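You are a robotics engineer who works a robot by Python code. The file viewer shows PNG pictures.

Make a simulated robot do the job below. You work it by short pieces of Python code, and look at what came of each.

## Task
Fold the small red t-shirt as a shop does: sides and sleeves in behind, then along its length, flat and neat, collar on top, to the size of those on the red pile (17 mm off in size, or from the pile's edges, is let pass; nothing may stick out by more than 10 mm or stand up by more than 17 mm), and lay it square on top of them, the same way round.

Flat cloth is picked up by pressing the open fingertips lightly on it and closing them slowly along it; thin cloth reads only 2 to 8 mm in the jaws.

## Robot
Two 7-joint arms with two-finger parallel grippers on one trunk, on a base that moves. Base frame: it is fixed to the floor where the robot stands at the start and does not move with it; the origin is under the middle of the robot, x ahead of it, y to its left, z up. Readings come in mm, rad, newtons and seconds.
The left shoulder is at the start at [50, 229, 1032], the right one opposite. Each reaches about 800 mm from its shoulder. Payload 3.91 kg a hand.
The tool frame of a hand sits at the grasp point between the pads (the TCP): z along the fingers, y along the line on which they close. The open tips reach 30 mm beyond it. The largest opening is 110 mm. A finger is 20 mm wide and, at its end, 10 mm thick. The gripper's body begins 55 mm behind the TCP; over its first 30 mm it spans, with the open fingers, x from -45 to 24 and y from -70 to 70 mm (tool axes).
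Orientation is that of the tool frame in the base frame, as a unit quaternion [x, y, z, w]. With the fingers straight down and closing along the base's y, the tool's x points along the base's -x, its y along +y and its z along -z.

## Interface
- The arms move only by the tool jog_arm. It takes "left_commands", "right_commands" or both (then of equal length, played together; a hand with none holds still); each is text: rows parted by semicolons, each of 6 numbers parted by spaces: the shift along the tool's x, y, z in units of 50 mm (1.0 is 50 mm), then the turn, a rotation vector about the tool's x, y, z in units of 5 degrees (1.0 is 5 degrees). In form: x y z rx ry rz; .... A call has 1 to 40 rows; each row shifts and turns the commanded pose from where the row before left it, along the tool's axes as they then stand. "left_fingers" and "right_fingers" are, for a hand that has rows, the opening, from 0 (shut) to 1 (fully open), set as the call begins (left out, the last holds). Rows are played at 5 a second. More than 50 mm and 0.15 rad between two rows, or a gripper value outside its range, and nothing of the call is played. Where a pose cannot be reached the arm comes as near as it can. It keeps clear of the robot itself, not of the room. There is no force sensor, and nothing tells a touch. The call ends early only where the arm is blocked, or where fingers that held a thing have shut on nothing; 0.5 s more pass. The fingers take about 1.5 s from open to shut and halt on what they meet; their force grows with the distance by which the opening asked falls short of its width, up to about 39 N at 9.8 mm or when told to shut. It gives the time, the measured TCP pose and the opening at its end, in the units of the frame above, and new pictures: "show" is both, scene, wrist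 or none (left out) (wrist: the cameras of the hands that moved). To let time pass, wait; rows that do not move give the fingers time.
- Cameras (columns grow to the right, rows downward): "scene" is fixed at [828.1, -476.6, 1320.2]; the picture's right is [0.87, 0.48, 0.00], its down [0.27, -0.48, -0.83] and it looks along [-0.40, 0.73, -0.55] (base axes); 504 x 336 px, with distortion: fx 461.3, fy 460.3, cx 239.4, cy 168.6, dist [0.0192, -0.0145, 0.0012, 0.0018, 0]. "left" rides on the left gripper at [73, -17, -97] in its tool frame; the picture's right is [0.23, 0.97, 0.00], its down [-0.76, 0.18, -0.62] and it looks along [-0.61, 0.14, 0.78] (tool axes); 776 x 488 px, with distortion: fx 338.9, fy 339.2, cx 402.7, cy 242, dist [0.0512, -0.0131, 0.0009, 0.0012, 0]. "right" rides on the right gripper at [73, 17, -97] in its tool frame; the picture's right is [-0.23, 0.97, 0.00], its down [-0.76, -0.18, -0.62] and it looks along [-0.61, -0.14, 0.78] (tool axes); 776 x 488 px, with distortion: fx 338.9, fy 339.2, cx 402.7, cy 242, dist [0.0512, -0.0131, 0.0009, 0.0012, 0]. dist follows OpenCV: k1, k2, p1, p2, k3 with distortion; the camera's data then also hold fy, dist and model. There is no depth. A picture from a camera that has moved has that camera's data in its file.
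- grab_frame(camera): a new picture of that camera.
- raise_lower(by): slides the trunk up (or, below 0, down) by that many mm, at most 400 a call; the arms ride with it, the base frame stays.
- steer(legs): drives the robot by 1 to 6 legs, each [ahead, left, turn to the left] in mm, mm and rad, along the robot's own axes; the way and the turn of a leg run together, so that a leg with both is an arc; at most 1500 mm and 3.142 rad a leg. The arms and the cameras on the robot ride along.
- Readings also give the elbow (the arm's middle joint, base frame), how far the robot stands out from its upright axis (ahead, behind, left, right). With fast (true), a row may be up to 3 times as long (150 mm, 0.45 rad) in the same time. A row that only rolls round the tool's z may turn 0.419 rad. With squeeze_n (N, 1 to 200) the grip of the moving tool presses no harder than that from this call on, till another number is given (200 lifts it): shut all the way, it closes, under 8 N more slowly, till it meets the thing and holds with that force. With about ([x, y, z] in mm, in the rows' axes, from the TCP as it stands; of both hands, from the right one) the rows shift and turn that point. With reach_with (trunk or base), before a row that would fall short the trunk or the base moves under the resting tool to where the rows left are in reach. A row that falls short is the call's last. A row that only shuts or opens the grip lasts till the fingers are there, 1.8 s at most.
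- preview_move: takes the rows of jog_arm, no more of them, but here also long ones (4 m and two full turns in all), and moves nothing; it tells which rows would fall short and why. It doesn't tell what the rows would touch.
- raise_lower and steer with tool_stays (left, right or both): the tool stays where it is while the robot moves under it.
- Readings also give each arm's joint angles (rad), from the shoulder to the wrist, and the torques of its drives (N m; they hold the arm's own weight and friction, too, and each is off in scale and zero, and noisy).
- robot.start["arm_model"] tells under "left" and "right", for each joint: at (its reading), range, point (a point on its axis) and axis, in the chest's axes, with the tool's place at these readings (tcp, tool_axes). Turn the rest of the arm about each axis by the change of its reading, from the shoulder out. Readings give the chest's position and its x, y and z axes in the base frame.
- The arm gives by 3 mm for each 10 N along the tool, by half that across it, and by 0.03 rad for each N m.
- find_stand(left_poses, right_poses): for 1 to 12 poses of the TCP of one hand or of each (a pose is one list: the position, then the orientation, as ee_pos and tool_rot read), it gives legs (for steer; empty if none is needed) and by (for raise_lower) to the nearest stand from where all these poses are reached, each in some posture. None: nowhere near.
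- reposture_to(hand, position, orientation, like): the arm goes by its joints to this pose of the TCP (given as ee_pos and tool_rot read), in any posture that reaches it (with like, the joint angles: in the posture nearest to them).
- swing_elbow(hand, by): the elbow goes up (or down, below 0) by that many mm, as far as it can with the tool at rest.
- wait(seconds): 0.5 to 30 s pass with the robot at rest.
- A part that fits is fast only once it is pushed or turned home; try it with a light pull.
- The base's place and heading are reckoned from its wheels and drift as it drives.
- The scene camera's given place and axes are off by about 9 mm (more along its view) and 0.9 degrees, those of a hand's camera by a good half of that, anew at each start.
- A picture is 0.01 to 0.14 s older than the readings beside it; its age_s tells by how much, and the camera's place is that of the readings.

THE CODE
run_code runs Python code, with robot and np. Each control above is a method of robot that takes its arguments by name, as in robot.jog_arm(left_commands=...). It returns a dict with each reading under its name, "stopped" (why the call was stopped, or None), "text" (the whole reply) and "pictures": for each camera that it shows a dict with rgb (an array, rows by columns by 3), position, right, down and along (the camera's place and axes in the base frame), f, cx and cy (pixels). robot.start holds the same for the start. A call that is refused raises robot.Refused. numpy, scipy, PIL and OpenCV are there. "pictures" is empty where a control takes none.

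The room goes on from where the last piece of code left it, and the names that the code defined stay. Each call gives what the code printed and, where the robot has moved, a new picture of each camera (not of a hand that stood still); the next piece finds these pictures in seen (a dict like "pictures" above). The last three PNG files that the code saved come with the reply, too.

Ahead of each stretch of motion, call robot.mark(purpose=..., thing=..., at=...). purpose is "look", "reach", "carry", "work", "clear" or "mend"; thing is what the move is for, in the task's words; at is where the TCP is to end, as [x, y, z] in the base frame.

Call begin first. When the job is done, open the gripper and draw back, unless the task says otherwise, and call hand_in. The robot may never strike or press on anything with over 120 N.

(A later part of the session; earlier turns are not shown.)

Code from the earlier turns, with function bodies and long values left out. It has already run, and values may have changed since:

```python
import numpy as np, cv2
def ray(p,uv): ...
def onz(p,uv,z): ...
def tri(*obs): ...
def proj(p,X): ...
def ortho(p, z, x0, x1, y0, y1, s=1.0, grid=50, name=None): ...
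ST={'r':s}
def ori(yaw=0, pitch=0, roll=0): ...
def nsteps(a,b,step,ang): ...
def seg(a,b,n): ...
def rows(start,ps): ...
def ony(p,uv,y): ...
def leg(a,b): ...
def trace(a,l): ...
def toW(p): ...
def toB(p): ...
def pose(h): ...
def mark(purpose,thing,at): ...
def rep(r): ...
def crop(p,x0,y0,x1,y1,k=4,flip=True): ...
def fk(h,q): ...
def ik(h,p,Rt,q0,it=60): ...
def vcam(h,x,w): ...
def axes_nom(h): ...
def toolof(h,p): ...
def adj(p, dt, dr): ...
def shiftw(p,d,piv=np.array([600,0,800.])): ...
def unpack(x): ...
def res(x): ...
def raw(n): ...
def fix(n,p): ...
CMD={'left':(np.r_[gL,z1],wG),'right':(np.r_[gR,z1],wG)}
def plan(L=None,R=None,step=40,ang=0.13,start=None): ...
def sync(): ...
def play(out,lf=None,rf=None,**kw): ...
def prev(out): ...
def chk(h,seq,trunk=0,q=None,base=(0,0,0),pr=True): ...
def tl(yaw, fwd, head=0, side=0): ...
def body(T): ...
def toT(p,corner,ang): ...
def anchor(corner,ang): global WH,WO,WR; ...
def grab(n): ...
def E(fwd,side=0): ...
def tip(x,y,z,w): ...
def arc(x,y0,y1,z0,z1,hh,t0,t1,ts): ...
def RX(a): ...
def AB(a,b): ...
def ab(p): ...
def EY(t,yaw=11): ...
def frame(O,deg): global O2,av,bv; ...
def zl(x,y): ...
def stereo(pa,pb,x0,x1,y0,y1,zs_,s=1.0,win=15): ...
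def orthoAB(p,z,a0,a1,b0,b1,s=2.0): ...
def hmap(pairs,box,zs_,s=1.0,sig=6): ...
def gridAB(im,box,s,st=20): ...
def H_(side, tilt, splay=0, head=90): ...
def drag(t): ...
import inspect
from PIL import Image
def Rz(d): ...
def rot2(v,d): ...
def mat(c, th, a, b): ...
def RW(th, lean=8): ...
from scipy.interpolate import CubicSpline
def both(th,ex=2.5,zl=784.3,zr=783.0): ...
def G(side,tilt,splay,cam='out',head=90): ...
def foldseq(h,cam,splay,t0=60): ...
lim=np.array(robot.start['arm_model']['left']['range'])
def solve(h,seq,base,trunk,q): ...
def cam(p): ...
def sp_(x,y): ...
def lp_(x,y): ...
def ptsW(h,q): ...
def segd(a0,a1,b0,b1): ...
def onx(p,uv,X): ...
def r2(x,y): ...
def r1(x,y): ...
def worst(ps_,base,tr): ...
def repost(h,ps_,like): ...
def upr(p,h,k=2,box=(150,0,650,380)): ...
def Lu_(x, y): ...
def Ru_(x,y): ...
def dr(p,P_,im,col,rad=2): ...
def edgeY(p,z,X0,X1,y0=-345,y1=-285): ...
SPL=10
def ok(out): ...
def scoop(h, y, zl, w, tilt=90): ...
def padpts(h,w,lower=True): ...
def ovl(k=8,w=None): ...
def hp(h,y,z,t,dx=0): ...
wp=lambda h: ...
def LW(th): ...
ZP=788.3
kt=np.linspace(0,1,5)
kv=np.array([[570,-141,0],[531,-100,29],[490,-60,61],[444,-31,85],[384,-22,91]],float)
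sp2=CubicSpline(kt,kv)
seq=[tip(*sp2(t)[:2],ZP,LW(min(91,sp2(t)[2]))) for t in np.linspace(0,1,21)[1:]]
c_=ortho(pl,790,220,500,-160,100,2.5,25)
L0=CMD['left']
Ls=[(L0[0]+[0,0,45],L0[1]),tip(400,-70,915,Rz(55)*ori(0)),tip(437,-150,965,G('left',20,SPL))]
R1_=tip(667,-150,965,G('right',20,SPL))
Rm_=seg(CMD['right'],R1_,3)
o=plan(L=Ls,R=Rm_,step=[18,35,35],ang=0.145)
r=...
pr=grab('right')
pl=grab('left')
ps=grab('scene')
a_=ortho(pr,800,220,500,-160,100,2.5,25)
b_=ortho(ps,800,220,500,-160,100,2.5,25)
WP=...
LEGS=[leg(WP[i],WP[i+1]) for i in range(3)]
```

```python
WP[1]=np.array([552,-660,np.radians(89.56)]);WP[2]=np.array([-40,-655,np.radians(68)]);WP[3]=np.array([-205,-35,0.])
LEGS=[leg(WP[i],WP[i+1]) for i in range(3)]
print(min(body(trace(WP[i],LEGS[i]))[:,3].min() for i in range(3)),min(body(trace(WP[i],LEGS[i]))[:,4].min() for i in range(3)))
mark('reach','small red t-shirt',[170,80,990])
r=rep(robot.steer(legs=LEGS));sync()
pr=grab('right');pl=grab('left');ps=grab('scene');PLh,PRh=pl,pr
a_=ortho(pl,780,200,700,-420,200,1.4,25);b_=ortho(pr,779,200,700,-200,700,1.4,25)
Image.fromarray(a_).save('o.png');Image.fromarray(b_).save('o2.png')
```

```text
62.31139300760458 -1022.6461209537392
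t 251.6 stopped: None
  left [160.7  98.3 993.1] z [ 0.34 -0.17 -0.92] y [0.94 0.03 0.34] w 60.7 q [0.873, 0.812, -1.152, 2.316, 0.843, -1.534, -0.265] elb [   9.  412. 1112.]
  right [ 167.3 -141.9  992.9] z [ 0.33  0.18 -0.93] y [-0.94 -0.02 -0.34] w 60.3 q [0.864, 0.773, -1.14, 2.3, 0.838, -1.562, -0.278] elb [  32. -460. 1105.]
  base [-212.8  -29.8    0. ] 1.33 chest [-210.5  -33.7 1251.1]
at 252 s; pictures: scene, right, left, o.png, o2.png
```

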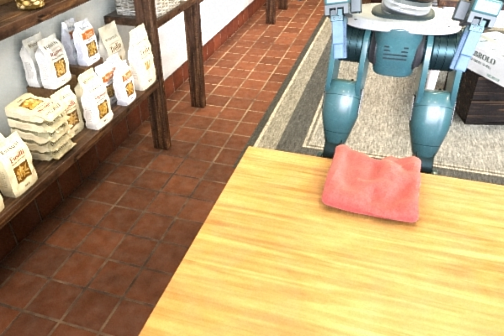

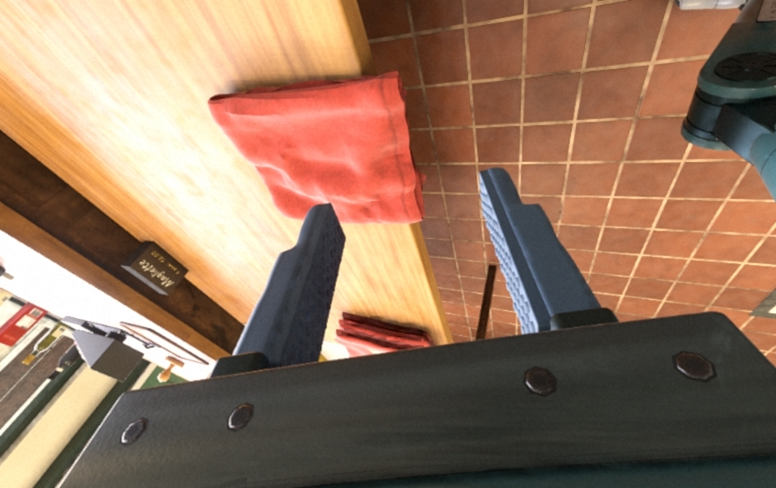

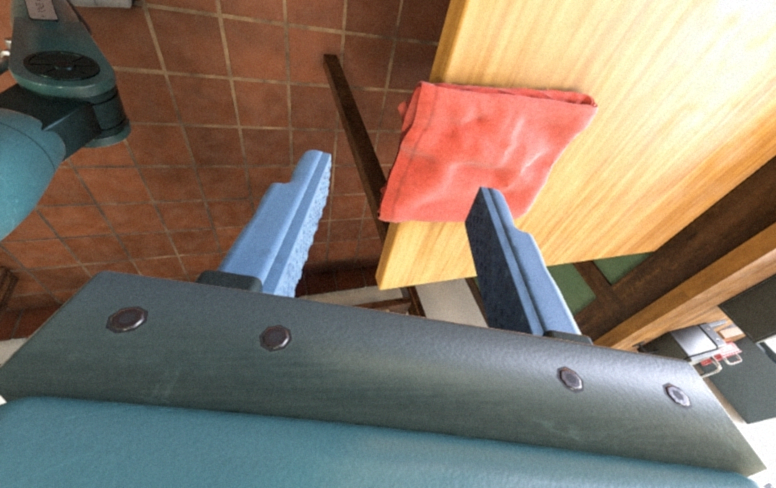

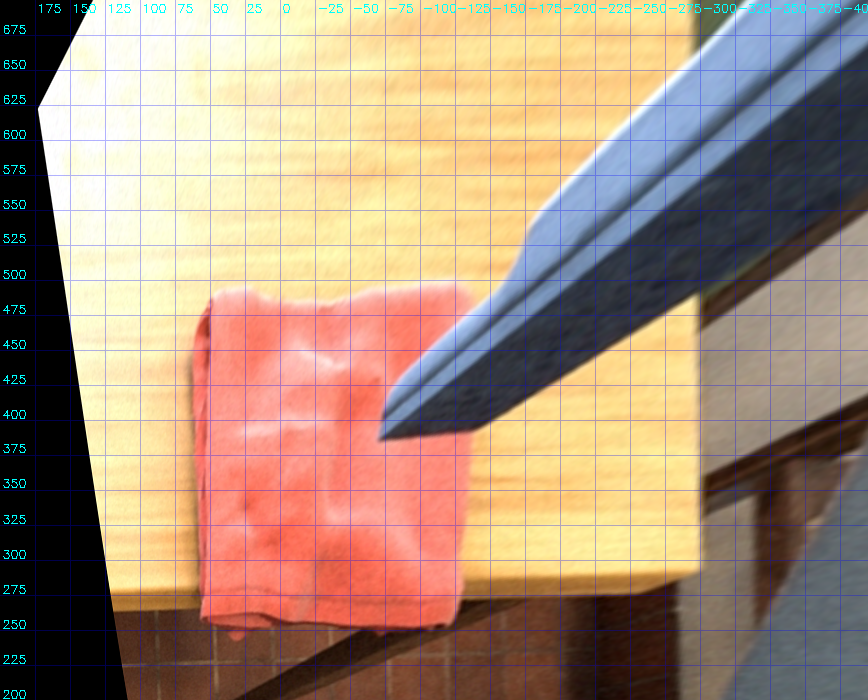

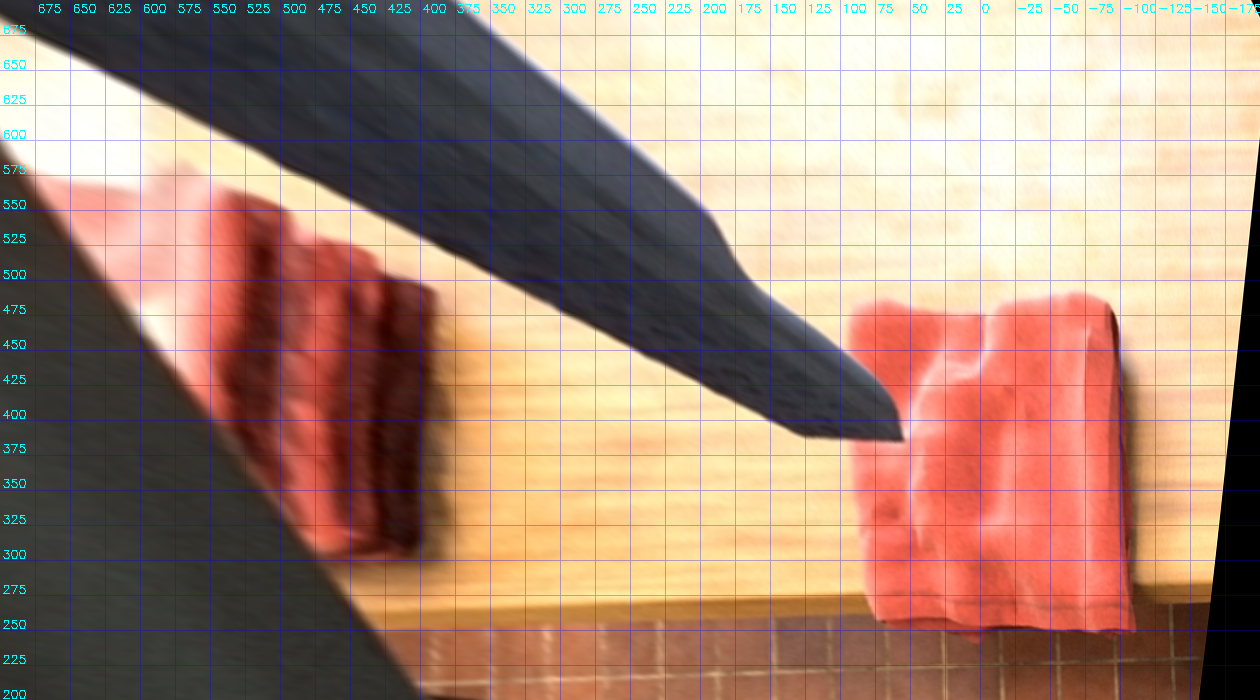

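```python
def edgeX(p,z,Y0,Y1,x0=250,x1=320):
    xs_=np.arange(x0,x1,.25);Ys=np.linspace(Y0,Y1,15)
    P_=np.array([(x,y,z) for y in Ys for x in xs_]);uv=proj(p,P_).astype(np.float32)
    v=cv2.remap(p['rgb'],uv[:,0].reshape(len(Ys),-1),uv[:,1].reshape(len(Ys),-1),cv2.INTER_LINEAR).astype(float).mean(0)[:,1]
    g=np.gradient(cv2.GaussianBlur(v[:,None],(0,0),4).ravel());return xs_[g.argmax()]
PL_=[(y,edgeX(pl,780,y-8,y+8,282-y*.036-6,300-y*.036)) for y in(-280,-240,-200,-160,85,105)]
PR_=[(y,edgeX(pr,779,y-8,y+8,279-y*.036-6,297-y*.036)) for y in(-160,-140,120,180,240,300,360)]
print(PL_,PR_)
for P_ in(PL_,PR_):
    k_=np.polyfit(*np.array(P_).T,1);print(np.degrees(np.arctan(k_[0])),k_[1])
print(edgeY(pl,780,305,345,-320,-280)[0],edgeY(pl,780,400,470,-320,-280)[0])
```

```text
[(-280, np.float64(291.83)), (-240, np.float64(290.39)), (-200, np.float64(288.95)), (-160, np.float64(288.01)), (85, np.float64(279.94)), (105, np.float64(278.47))] [(-160, np.float64(284.01)), (-140, np.float64(283.29)), (120, np.float64(274.68)), (180, np.float64(272.52)), (240, np.float64(270.86)), (300, np.float64(268.2)), (360, np.float64(266.04))]
-1.9242920121866198 282.4012455516013
-1.9548470768492876 278.6169409377818
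-299.75 -297.75
at 252 s; pictures: none, as the robot has not moved
```

```python
anchor(np.array([290.6,-300.3]),1.94);sync()
r=rep(ST['r'])
pr=grab('right');pl=grab('left');PLh,PRh=pl,pr
Image.fromarray(np.hstack([upr(pl,'left',5,(350,70,470,235)),upr(pr,'right',5,(340,65,460,230))])).save('l.png')
```

```text
t 251.6 stopped: None
  left [173.7  87.8 993.1] z [ 0.34 -0.18 -0.92] y [ 0.94 -0.01  0.34] w 60.7 q [0.873, 0.812, -1.152, 2.316, 0.843, -1.534, -0.265] elb [  33.  407. 1112.]
  right [ 172.1 -152.6  992.9] z [ 0.34  0.17 -0.93] y [-0.94  0.01 -0.34] w 60.3 q [0.864, 0.773, -1.14, 2.3, 0.838, -1.562, -0.278] elb [  26. -466. 1105.]
  base [-204.   -27.6    0. ] -0.61 chest [-201.8  -31.6 1251.1]
at 252 s; pictures: l.png
```

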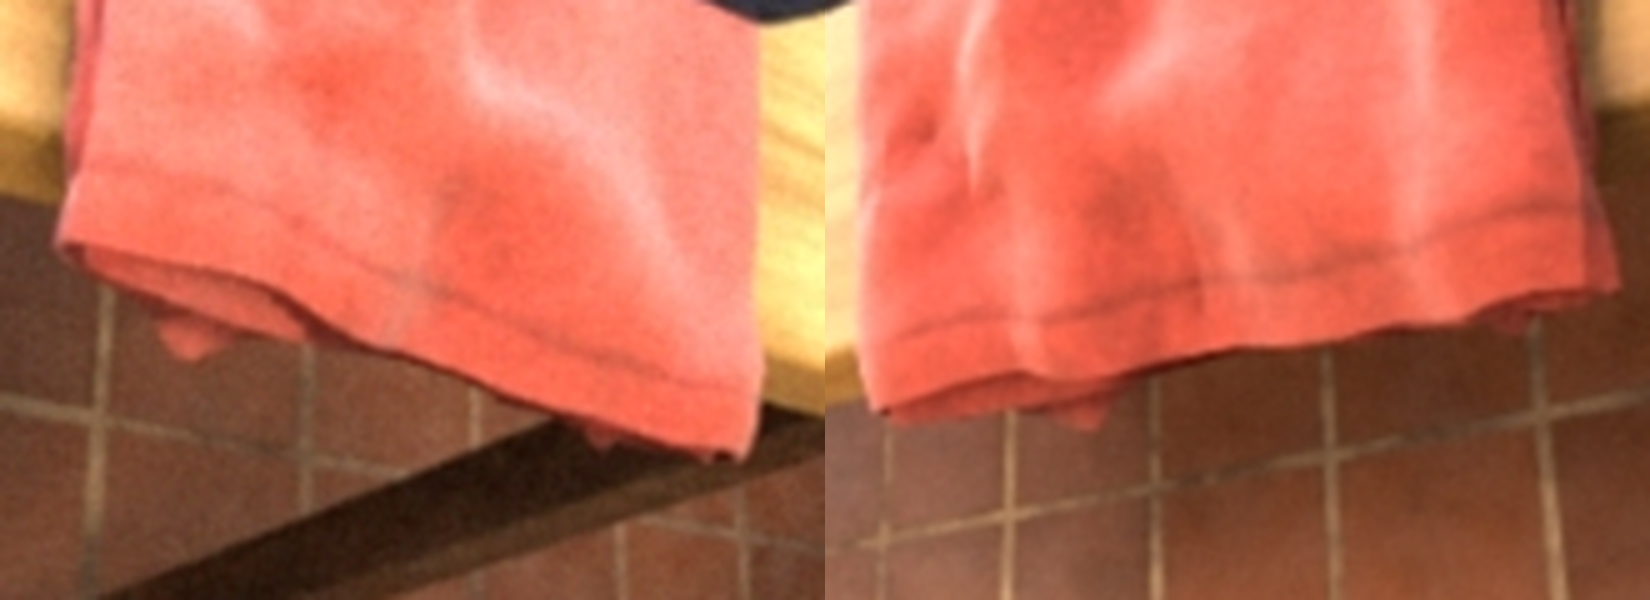

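```python
def UL(x,y,k,box): return (box[2]-1-((y+.5)/k-.5),box[1]+(x+.5)/k-.5)
def UR(x,y,k,box,x0): x-=x0;return (box[0]+(y+.5)/k-.5,box[3]-1-((x+.5)/k-.5))
bl,br=(350,70,470,235),(340,65,460,230)
for n_,l_,r_ in[('tip+Y',(193,362),(1092,431)),('tip-Y',(603,450),(1520,333)),('hem+Y',(56,243),(870,410)),('hem-Y',(745,460),(1620,288))]:
    print(n_,tri((pl,UL(*l_,5,bl)),(pr,UR(*r_,5,br,825))))
```

```text
tip+Y (array([260.1,   5.4, 759.8]), [1.5, 1.5])
tip-Y (array([258.3, -99.8, 764.7]), [1.5, 1.5])
hem+Y (array([264.2,  48.4, 790.9]), [0.5, 0.5])
hem-Y (array([ 253.7, -127.2,  786.3]), [2.2, 2.2])
at 252 s; pictures: none, as the robot has not moved
```

```python
ys={'left':20.,'right':-101.}
FX={'left':291.5,'right':288.0};TOP={'left':780.5,'right':779.5}
def G0(h,t,sp=None): return G(h,t,SPL if sp is None else sp,head=0)
def sc2(h,d,zl,w,tilt): # lower pad's tip: d from the face, zl above the table top
    a_=np.radians(tilt);return tip(FX[h]-d+w/2*np.cos(a_),ys[h],TOP[h]+zl+w/2*np.sin(a_),G0(h,tilt))
mark('reach','small red t-shirt',sc2('left',10,-25,56,110)[0])
r=rep(robot.raise_lower(by=-190));sync()
W_=58
o=plan(L=[sc2('left',50,-42,W_,105)],R=[sc2('right',50,-46,W_,118)],step=25,ang=0.14)
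if ok(o): r=play(o,lf=W_/110,rf=W_/110)
pr=grab('right');pl=grab('left');PLi,PRi=pl,pr
Image.fromarray(np.hstack([upr(pl,'left',3,(260,60,540,320)),upr(pr,'right',3,(260,60,540,320))])).save('l.png')
```

```text
t 254.5 stopped: None
  left [173.7  88.  803.4] z [ 0.34 -0.18 -0.92] y [ 0.94 -0.01  0.35] w 60.7 q [0.869, 0.81, -1.15, 2.318, 0.841, -1.536, -0.267] elb [ 33. 407. 922.]
  right [ 171.8 -152.3  803.8] z [ 0.34  0.17 -0.93] y [-0.94  0.01 -0.34] w 60.3 q [0.864, 0.773, -1.14, 2.302, 0.838, -1.564, -0.276] elb [  26. -466.  916.]
  base [-203.9  -27.5    0. ] -0.61 chest [-201.7  -31.4 1061.9]
every row is in reach
t 257.8 stopped: None
  left [205.8  25.2 758.7] z [ 0.95 -0.18  0.25] y [-0.26 -0.    0.97] w 57.7 q [0.515, 0.538, -1.634, 1.782, -1.395, -1.393, 0.328] elb [-12. 337. 820.]
  right [ 199.2 -106.   744.5] z [0.87 0.17 0.46] y [ 0.47  0.   -0.88] w 57.3 q [0.478, 0.489, -1.634, 1.555, -1.672, -1.478, 0.511] elb [ -27. -391.  809.]
  base [-203.8  -27.5    0. ] -0.61 chest [-201.7  -31.3 1060.9]
   left off aim [ 0.3 -0.  -0.2] 0.2 tq [5.78, 0.4, 3.46, 1.82]
   right off aim [ 0.9  0.2 -0.7] 0.1 tq [6.92, -0.54, 3.54, 3.64]
at 258 s; pictures: scene, right, left, l.png
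```

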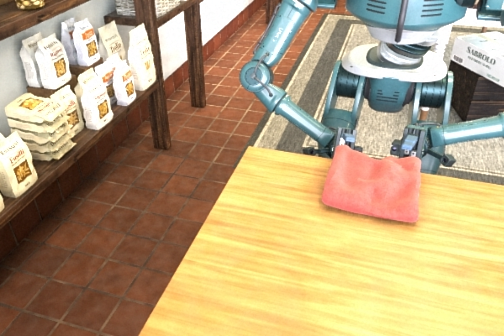

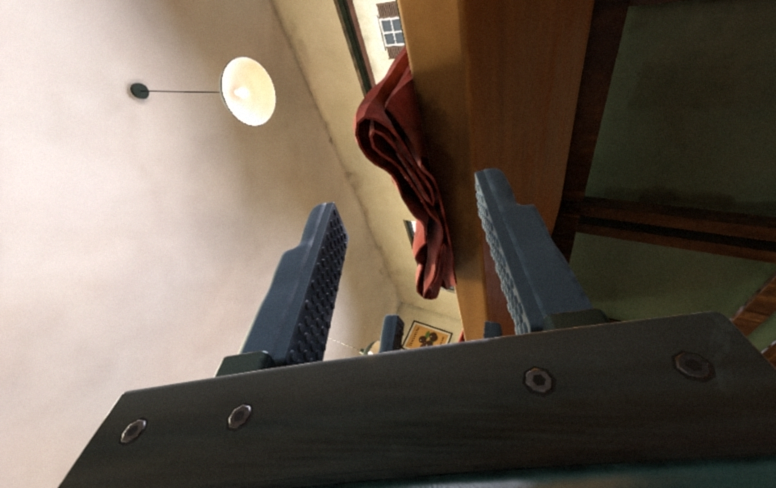

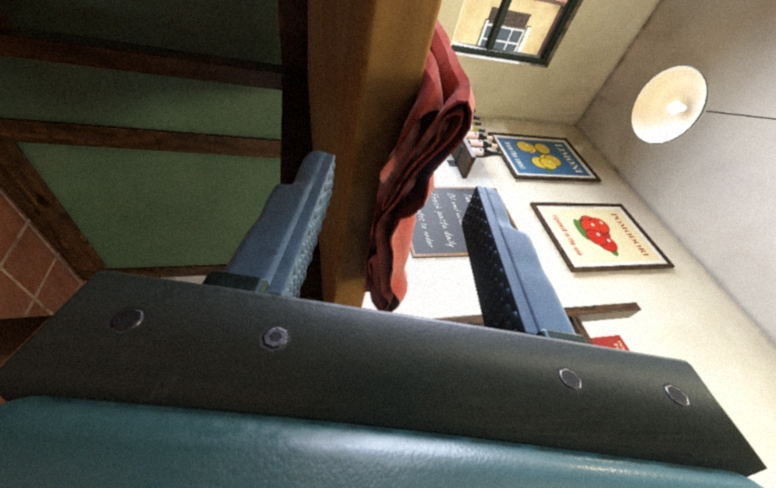

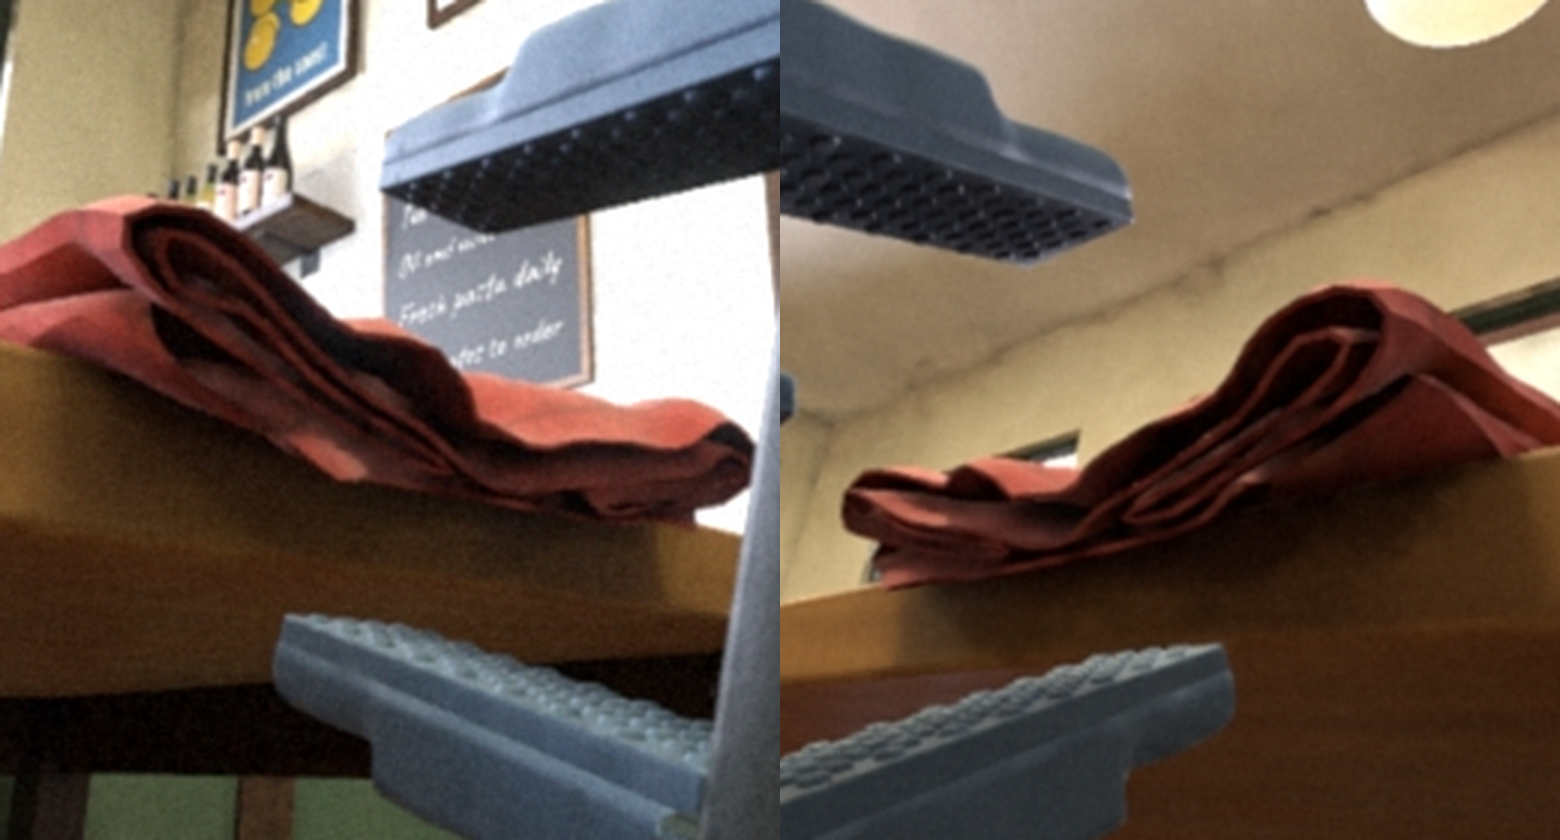

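```python
bx3=(260,60,540,320)
def line2(p,uv):
    o_,d_=ray(p,uv);return o_,d_
for h,pa,pb,uvs,Yr in(('left',PLh,PLi,[UL(10,343,3,bx3),UL(45,352,3,bx3)],(75,105)),('right',PRh,PRi,[UR(1520,455,3,bx3,780),UR(1555,448,3,bx3,780)],(-175,-150))):
    print(h,pa['position'].round(),pb['position'].round())
    for z in(777,779,781,783):
        print(z,edgeX(pa,z,*Yr,283,300),[np.round(onz(pb,uv,z)[:2],1) for uv in uvs])
outs=[]
for h,p in(('left',PLi),('right',PRi)):
    im=cv2.resize((255*(p['rgb']/255.)**.6).astype(np.uint8),None,fx=4,fy=4,interpolation=cv2.INTER_CUBIC)
    Ys=np.arange(-200,150,5.)
    dr(p,[(FX[h],y,TOP[h]) for y in Ys],im,(0,255,255));dr(p,[(FX[h],y,TOP[h]-29.5) for y in Ys],im,(0,255,0))
    im=im[0:330*4,290*4:500*4] if h=='left' else im[0:330*4,320*4:530*4];outs.append(np.rot90(im,1 if h=='left' else -1))
Image.fromarray(np.vstack(outs)).save('o.png')
```

```text
left [ 131.  175. 1062.] [131. 112. 722.]
777 293.0 [array([275.3,  55.5]), array([275.3,  50.6])]
779 292.0 [array([280.5,  53.4]), array([280.5,  48.4])]
781 290.75 [array([285.8,  51.4]), array([285.8,  46.2])]
783 289.75 [array([291. ,  49.3]), array([291. ,  43.9])]
right [ 130. -240. 1060.] [ 138. -194.  695.]
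777 289.25 [array([ 282. , -128.2]), array([ 282. , -133.4])]
779 288.25 [array([ 285.5, -126.6]), array([ 285.5, -131.9])]
781 287.25 [array([ 289., -125.]), array([ 289. , -130.4])]
783 286.0 [array([ 292.5, -123.4]), array([ 292.5, -128.9])]
at 258 s; pictures: o.png
```

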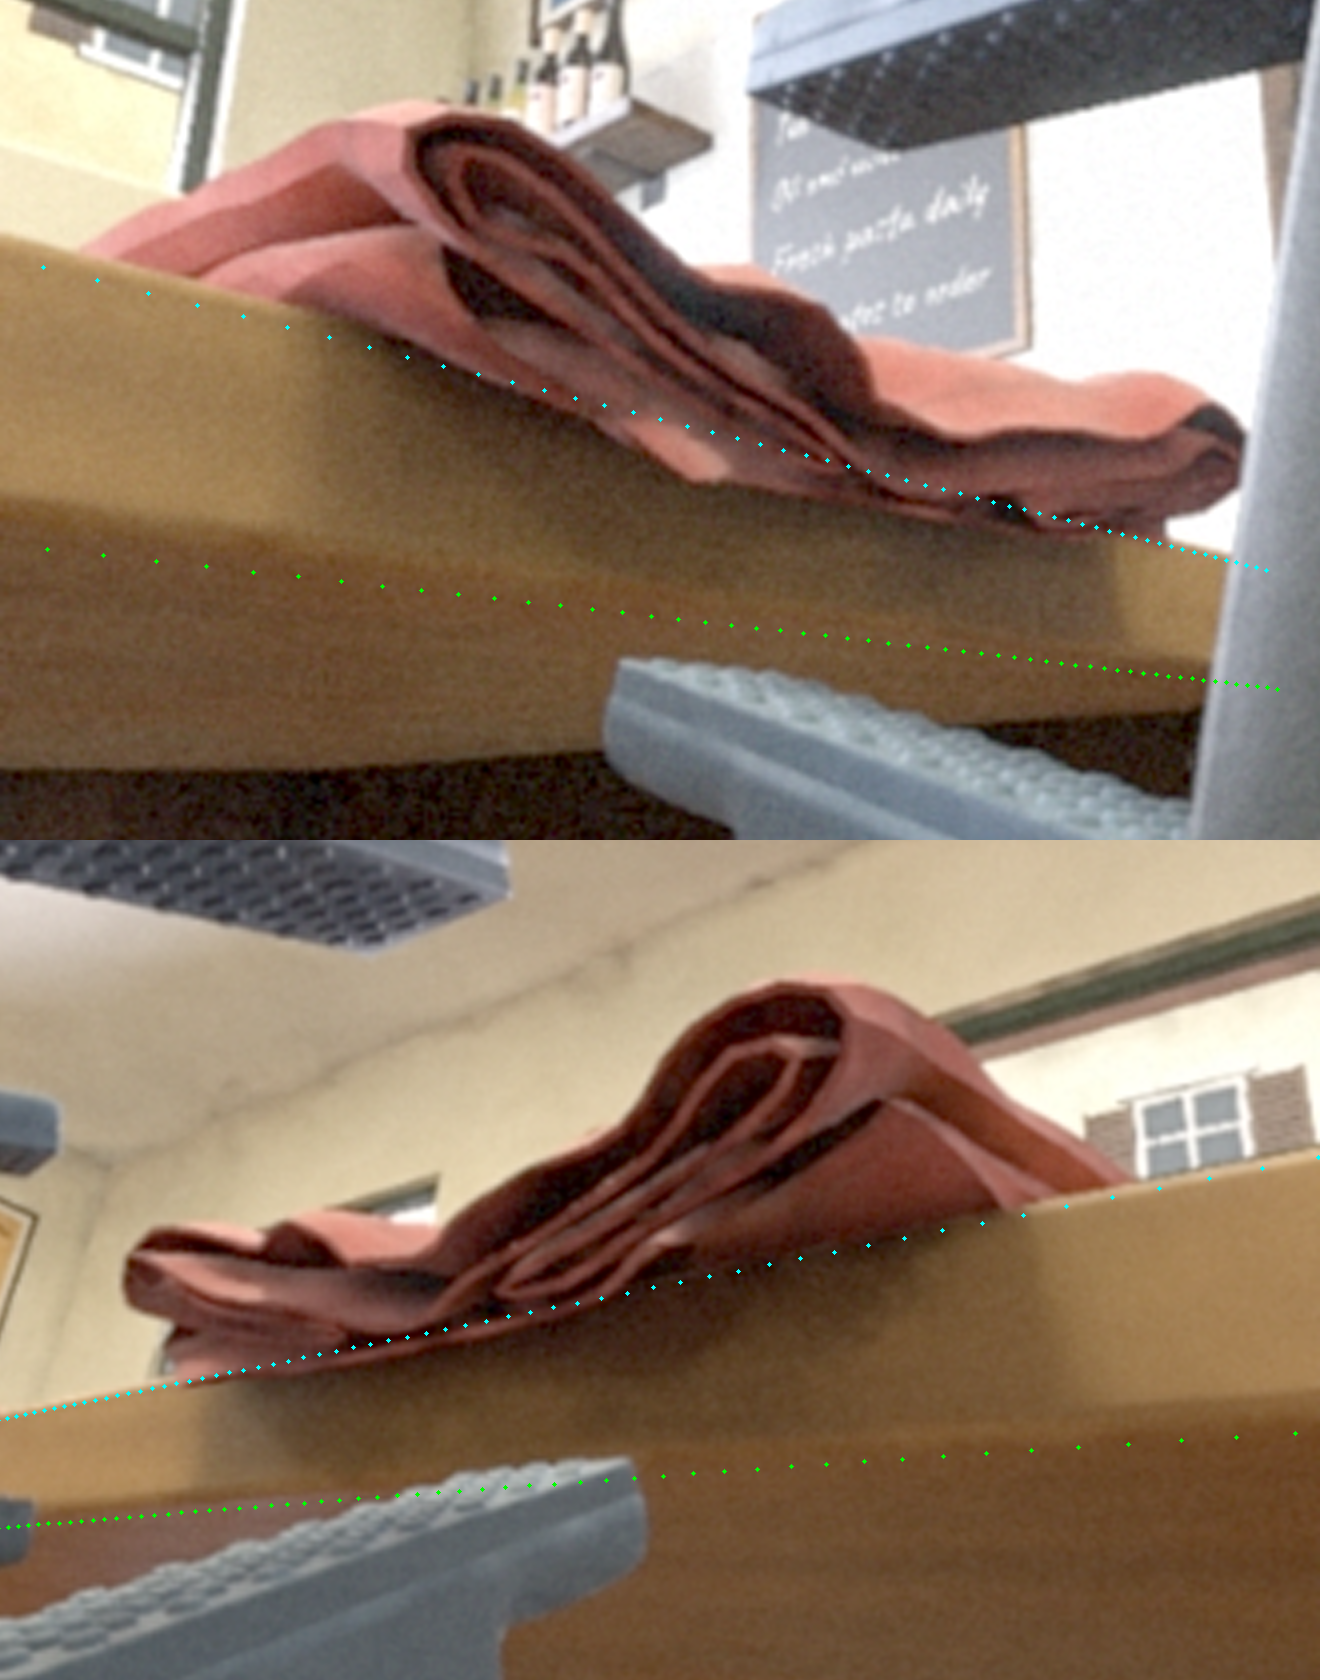

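```python
FX={'left':290.0,'right':287.5};TOP={'left':782.3,'right':780.2};TT={'left':105,'right':120}
pp={'left':[(34,-32),(20,-25),(8,-18),(6.8,-9),(6.8,-2)],'right':[(33,-30),(20,-23),(10,-16),(9,-10),(9,-5)]}
o={h:[sc2(h,d,z,W_,TT[h]) for d,z in pp[h]] for h in pp}
if ok(o):
    mark('reach','small red t-shirt',o['left'][-1][0]);r=play(o)
pr=grab('right');pl=grab('left');PLj,PRj=pl,pr
def gam(a,g=.6): return (255*(a/255.)**g).astype(np.uint8)
Image.fromarray(gam(np.hstack([upr(pl,'left',4,(290,90,500,310)),upr(pr,'right',4,(320,90,530,310))]))).save('l.png')
ps=grab('scene');Image.fromarray(crop(ps,310,110,450,230,7,False)).save('s.png')
```

```text
every row is in reach
t 259.8 stopped: None
  left [246.8  25.3 800.3] z [ 0.95 -0.17  0.25] y [-0.26 -0.01  0.97] w 57.7 q [0.614, 0.557, -1.574, 1.847, -1.271, -1.318, 0.265] elb [ 11. 342. 837.]
  right [ 238.9 -106.3  784.5] z [0.85 0.17 0.49] y [ 0.5  -0.   -0.87] w 57.3 q [0.562, 0.51, -1.578, 1.606, -1.623, -1.395, 0.483] elb [  -7. -396.  823.]
  base [-203.8  -27.5    0. ] -0.61 chest [-201.7  -31.3 1060.6]
   left off aim [-0.4  0.1 -0.4] 0.3 tq [6.29, -0.14, 3.89, 1.51]
   right off aim [ 0.5 -0.1 -1. ] 0.2 tq [7.86, -0.3, 4.23, 3.66]
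at 260 s; pictures: scene, right, left, l.png, s.png
```

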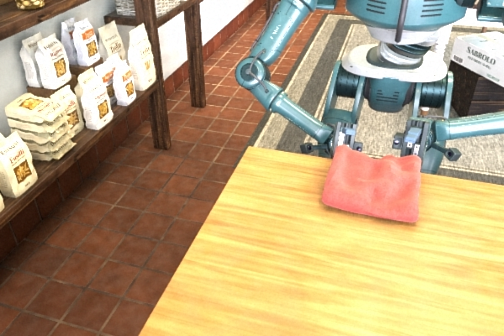

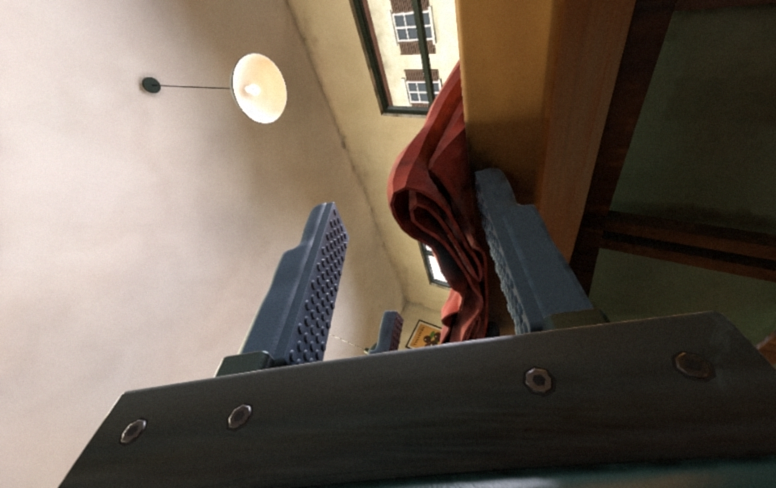

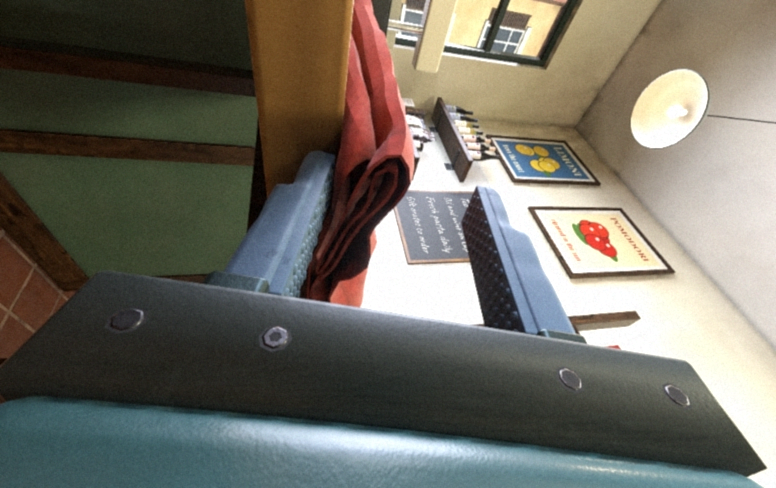

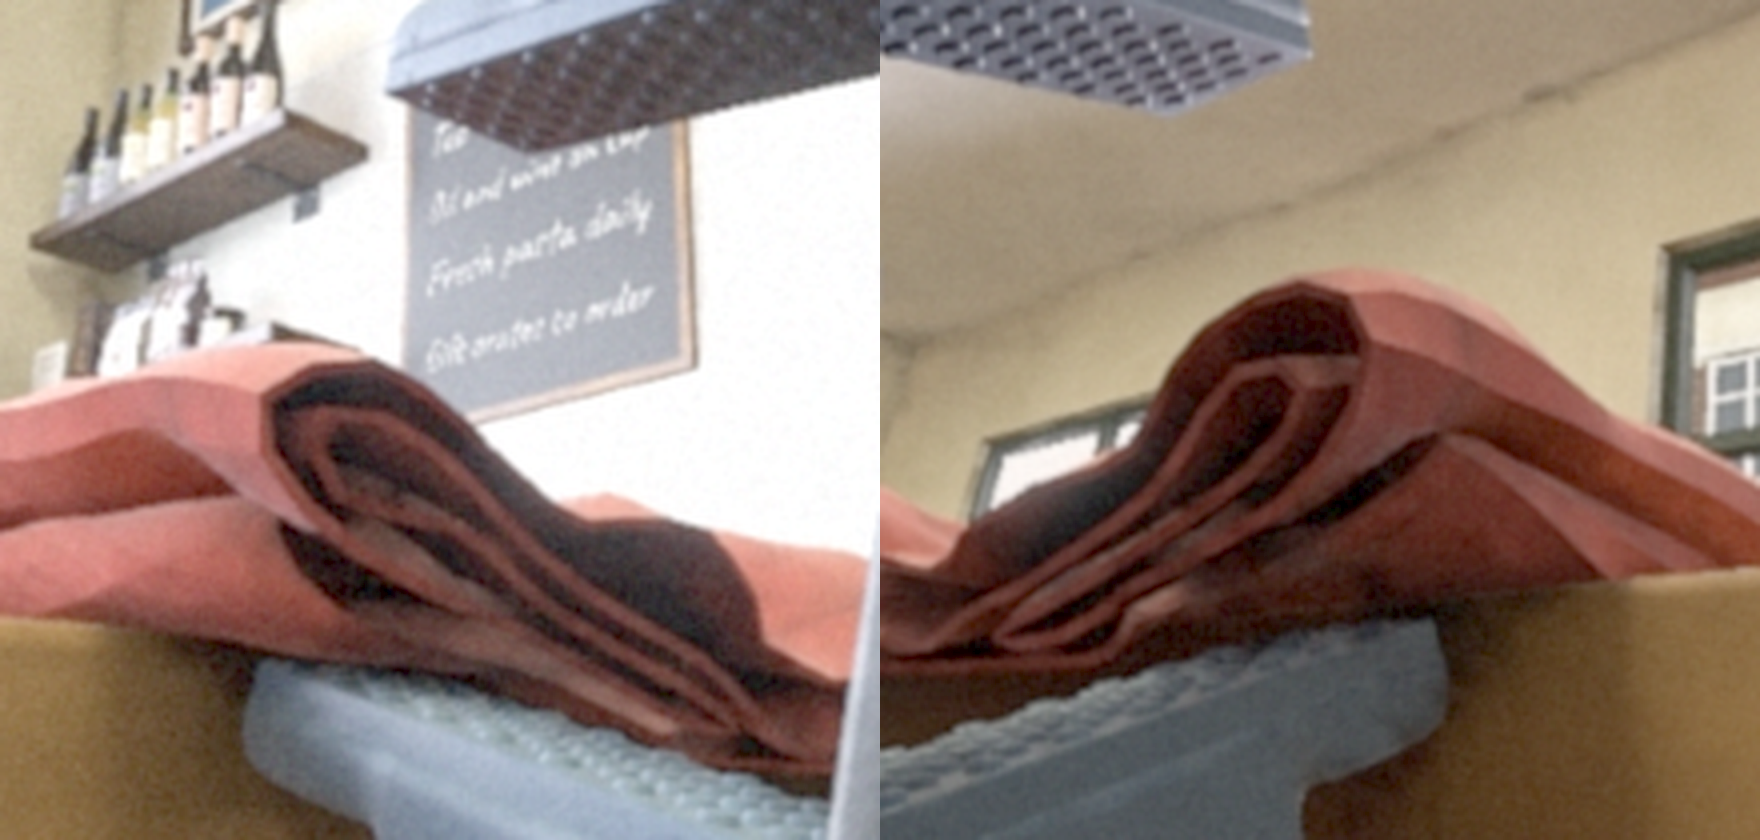

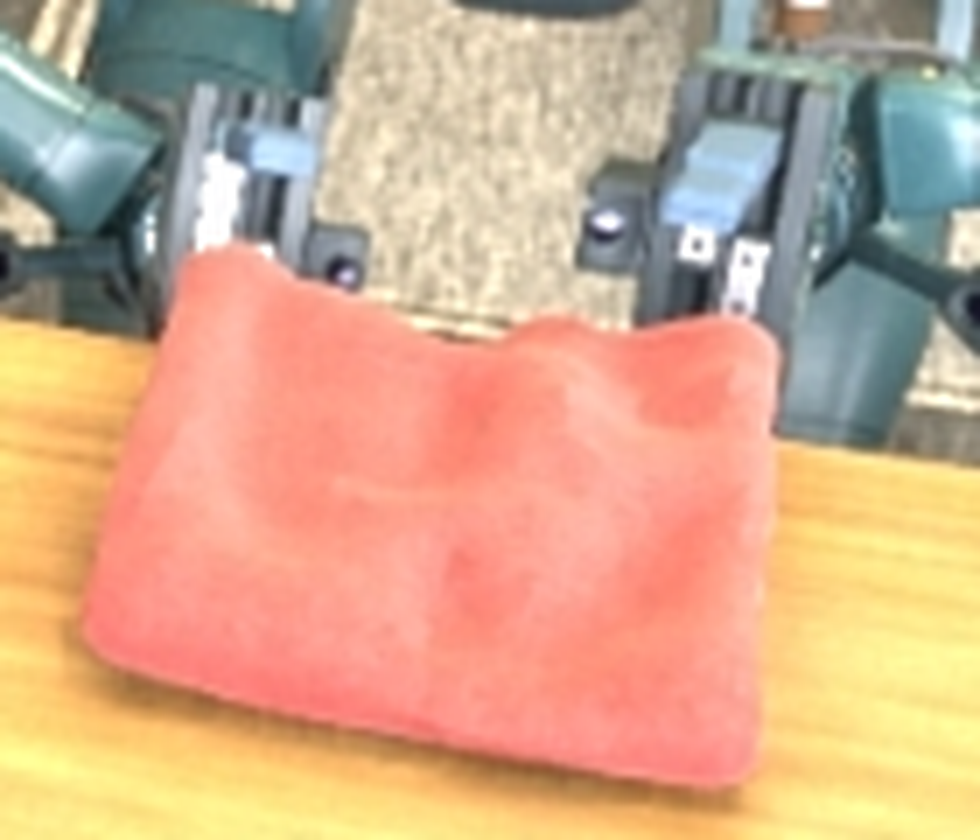

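```python
fin={'left':(6.8,-2.5),'right':(9.3,-5.5)}
mark('reach','small red t-shirt',sc2('left',*fin['left'],8,TT['left'])[0])
r=play({h:[sc2(h,*fin[h],33,TT[h])] for h in fin},lf=34/110,rf=34/110)
r=play({h:[sc2(h,*fin[h],w,TT[h]) for w in(27,20,13,8,8,8,8)] for h in fin},lf=0,rf=0,squeeze_n=7)
pr=grab('right');pl=grab('left');PLk,PRk=pl,pr
Image.fromarray(gam(np.hstack([upr(pl,'left',4,(290,90,500,310)),upr(pr,'right',4,(320,90,530,310))]))).save('l.png')
ps=grab('scene');Image.fromarray(crop(ps,310,110,450,230,7,False)).save('s.png')
```

```text
t 260.5 stopped: None
  left [249.5  25.  787.8] z [ 0.95 -0.18  0.25] y [-0.26 -0.    0.97] w 33.7 q [0.606, 0.543, -1.58, 1.796, -1.29, -1.314, 0.304] elb [ 10. 338. 834.]
  right [ 244.8 -106.8  773.4] z [0.85 0.17 0.49] y [ 0.5  -0.   -0.87] w 34.3 q [0.576, 0.487, -1.6, 1.545, -1.618, -1.412, 0.524] elb [  -2. -390.  823.]
  base [-203.8  -27.5    0. ] -0.61 chest [-201.7  -31.3 1060.9]
   left off aim [-0.9 -0.2 -0.3] 0.4 tq [6.35, 0.12, 3.81, 1.47]
   right off aim [ 0.4 -0.6 -0.8] 0.2 tq [8.13, -0.03, 3.95, 4.16]
t 262.5 stopped: None
  left [252.3  25.6 776.3] z [ 0.95 -0.17  0.26] y [-0.26 -0.    0.97] w 6.9 q [0.597, 0.529, -1.581, 1.744, -1.312, -1.311, 0.344] elb [  9. 334. 831.]
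  right [ 250.7 -106.3  763.2] z [0.85 0.17 0.49] y [ 0.5  -0.   -0.86] w 6.9 q [0.574, 0.463, -1.6, 1.484, -1.627, -1.415, 0.564] elb [  -1. -383.  820.]
  base [-203.8  -27.4    0. ] -0.61 chest [-202.   -31.2 1060.9]
   left off aim [-1.4  0.4  0.3] 0.2 tq [5.76, -0.33, 3.3, 0.64]
   right off aim [ 0.1 -0.1 -0.2] 0.2 tq [7.5, -0.76, 3.81, 3.38]
at 263 s; pictures: scene, right, left, l.png, s.png
```

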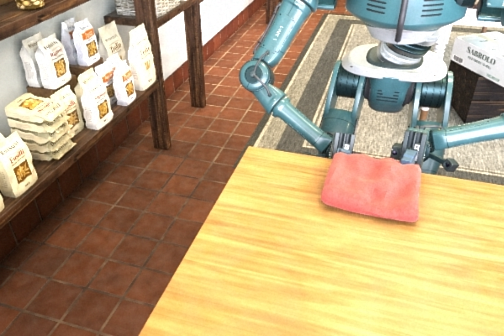

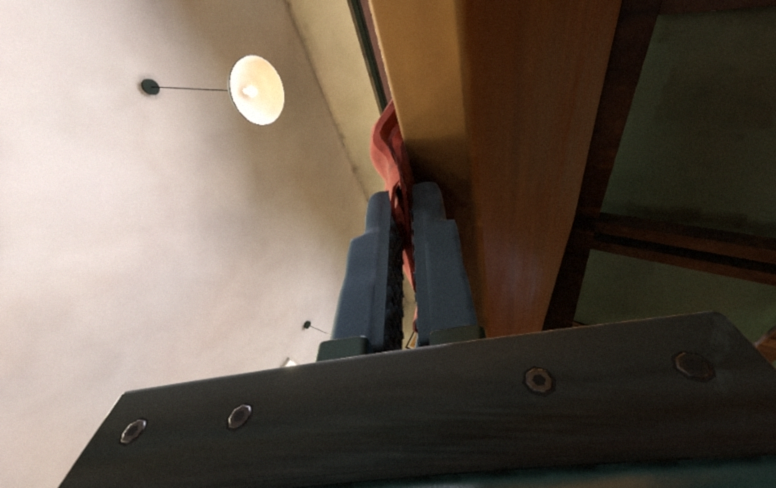

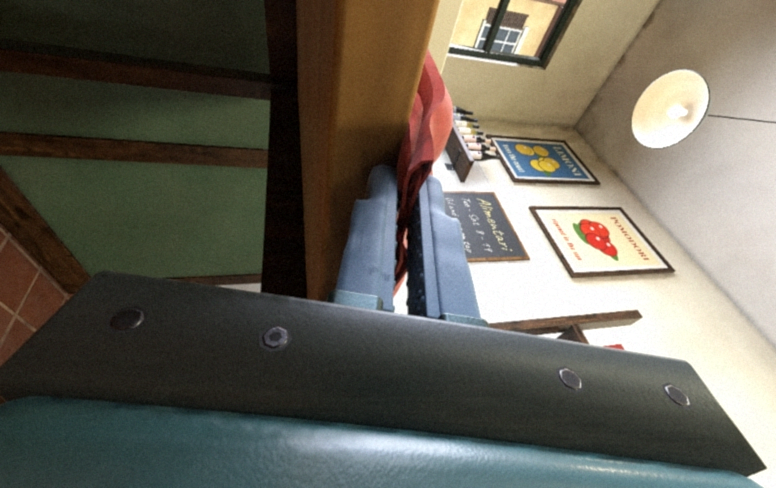

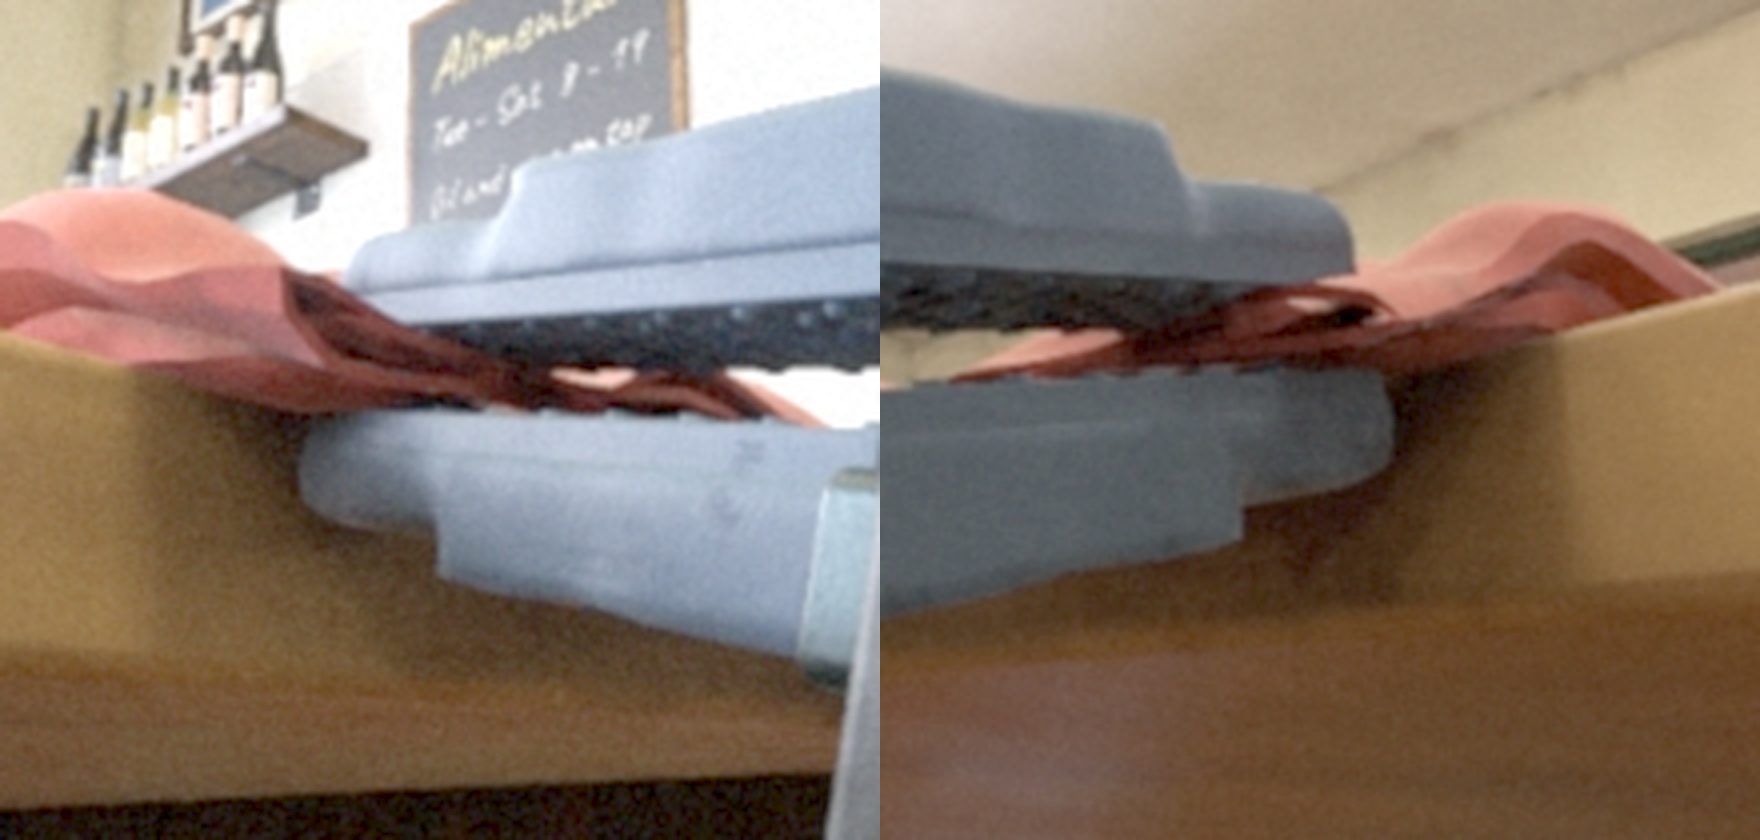

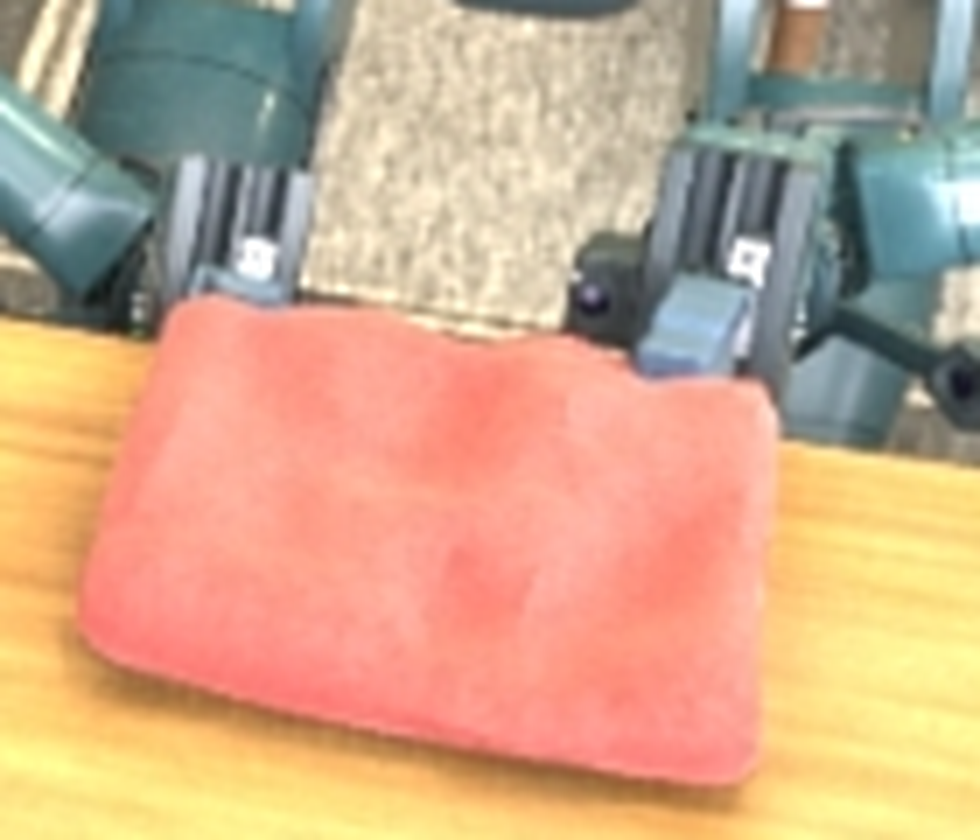

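```python
DX={'left':1.2,'right':-1.2};DZ={'left':1.0,'right':-1.0}
def hq(h,x,z,t,dy=0): return tip(x+DX[h],ys[h]+dy,z+DZ[h],G0(h,t))
pa={h:[CMD[h],hq(h,282,792,TT[h]-22),hq(h,286,815,66),hq(h,300,848,42),hq(h,325,885,18)] for h in ys}
o=plan(L=pa['left'],R=pa['right'],step=20,ang=0.13);print(len(o['left']))
if ok(o):
    mark('carry','small red t-shirt',hq('left',325,1075,18)[0]);r=play(o,lf=0,rf=0,squeeze_n=22)
    print(r['left_width'],r['right_width'])
pr=grab('right');pl=grab('left');PLl,PRl=pl,pr
Image.fromarray(np.hstack([upr(pl,'left',2),upr(pr,'right',2)])).save('l.png')
ps=grab('scene');Image.fromarray(crop(ps,300,60,460,230,5,False)).save('s.png')
```

```text
17
every row is in reach
t 266.8 stopped: None
  left [316.8  24.7 913.3] z [ 0.3  -0.17 -0.94] y [ 0.95 -0.    0.31] w 6.0 q [1.161, 0.372, -0.932, 1.702, 1.004, -1.765, -0.546] elb [128. 291. 955.]
  right [ 315.4 -105.8  911.4] z [ 0.31  0.17 -0.94] y [-0.95  0.   -0.31] w 5.9 q [1.175, 0.405, -0.962, 1.712, 1.035, -1.731, -0.557] elb [ 118. -371.  960.]
  base [-203.9  -27.5    0. ] -0.61 chest [-201.8  -31.4 1061.9]
   left off aim [-0.3 -0.5 -0.8] 0.2 tq [10.73, -0.27, 4.84, 0.02]
   right off aim [ 0.7  0.4 -0.7] 0.3 tq [12.4, -0.44, 5.6, 1.81]
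6.0 5.9
at 267 s; pictures: scene, right, left, l.png, s.png
```

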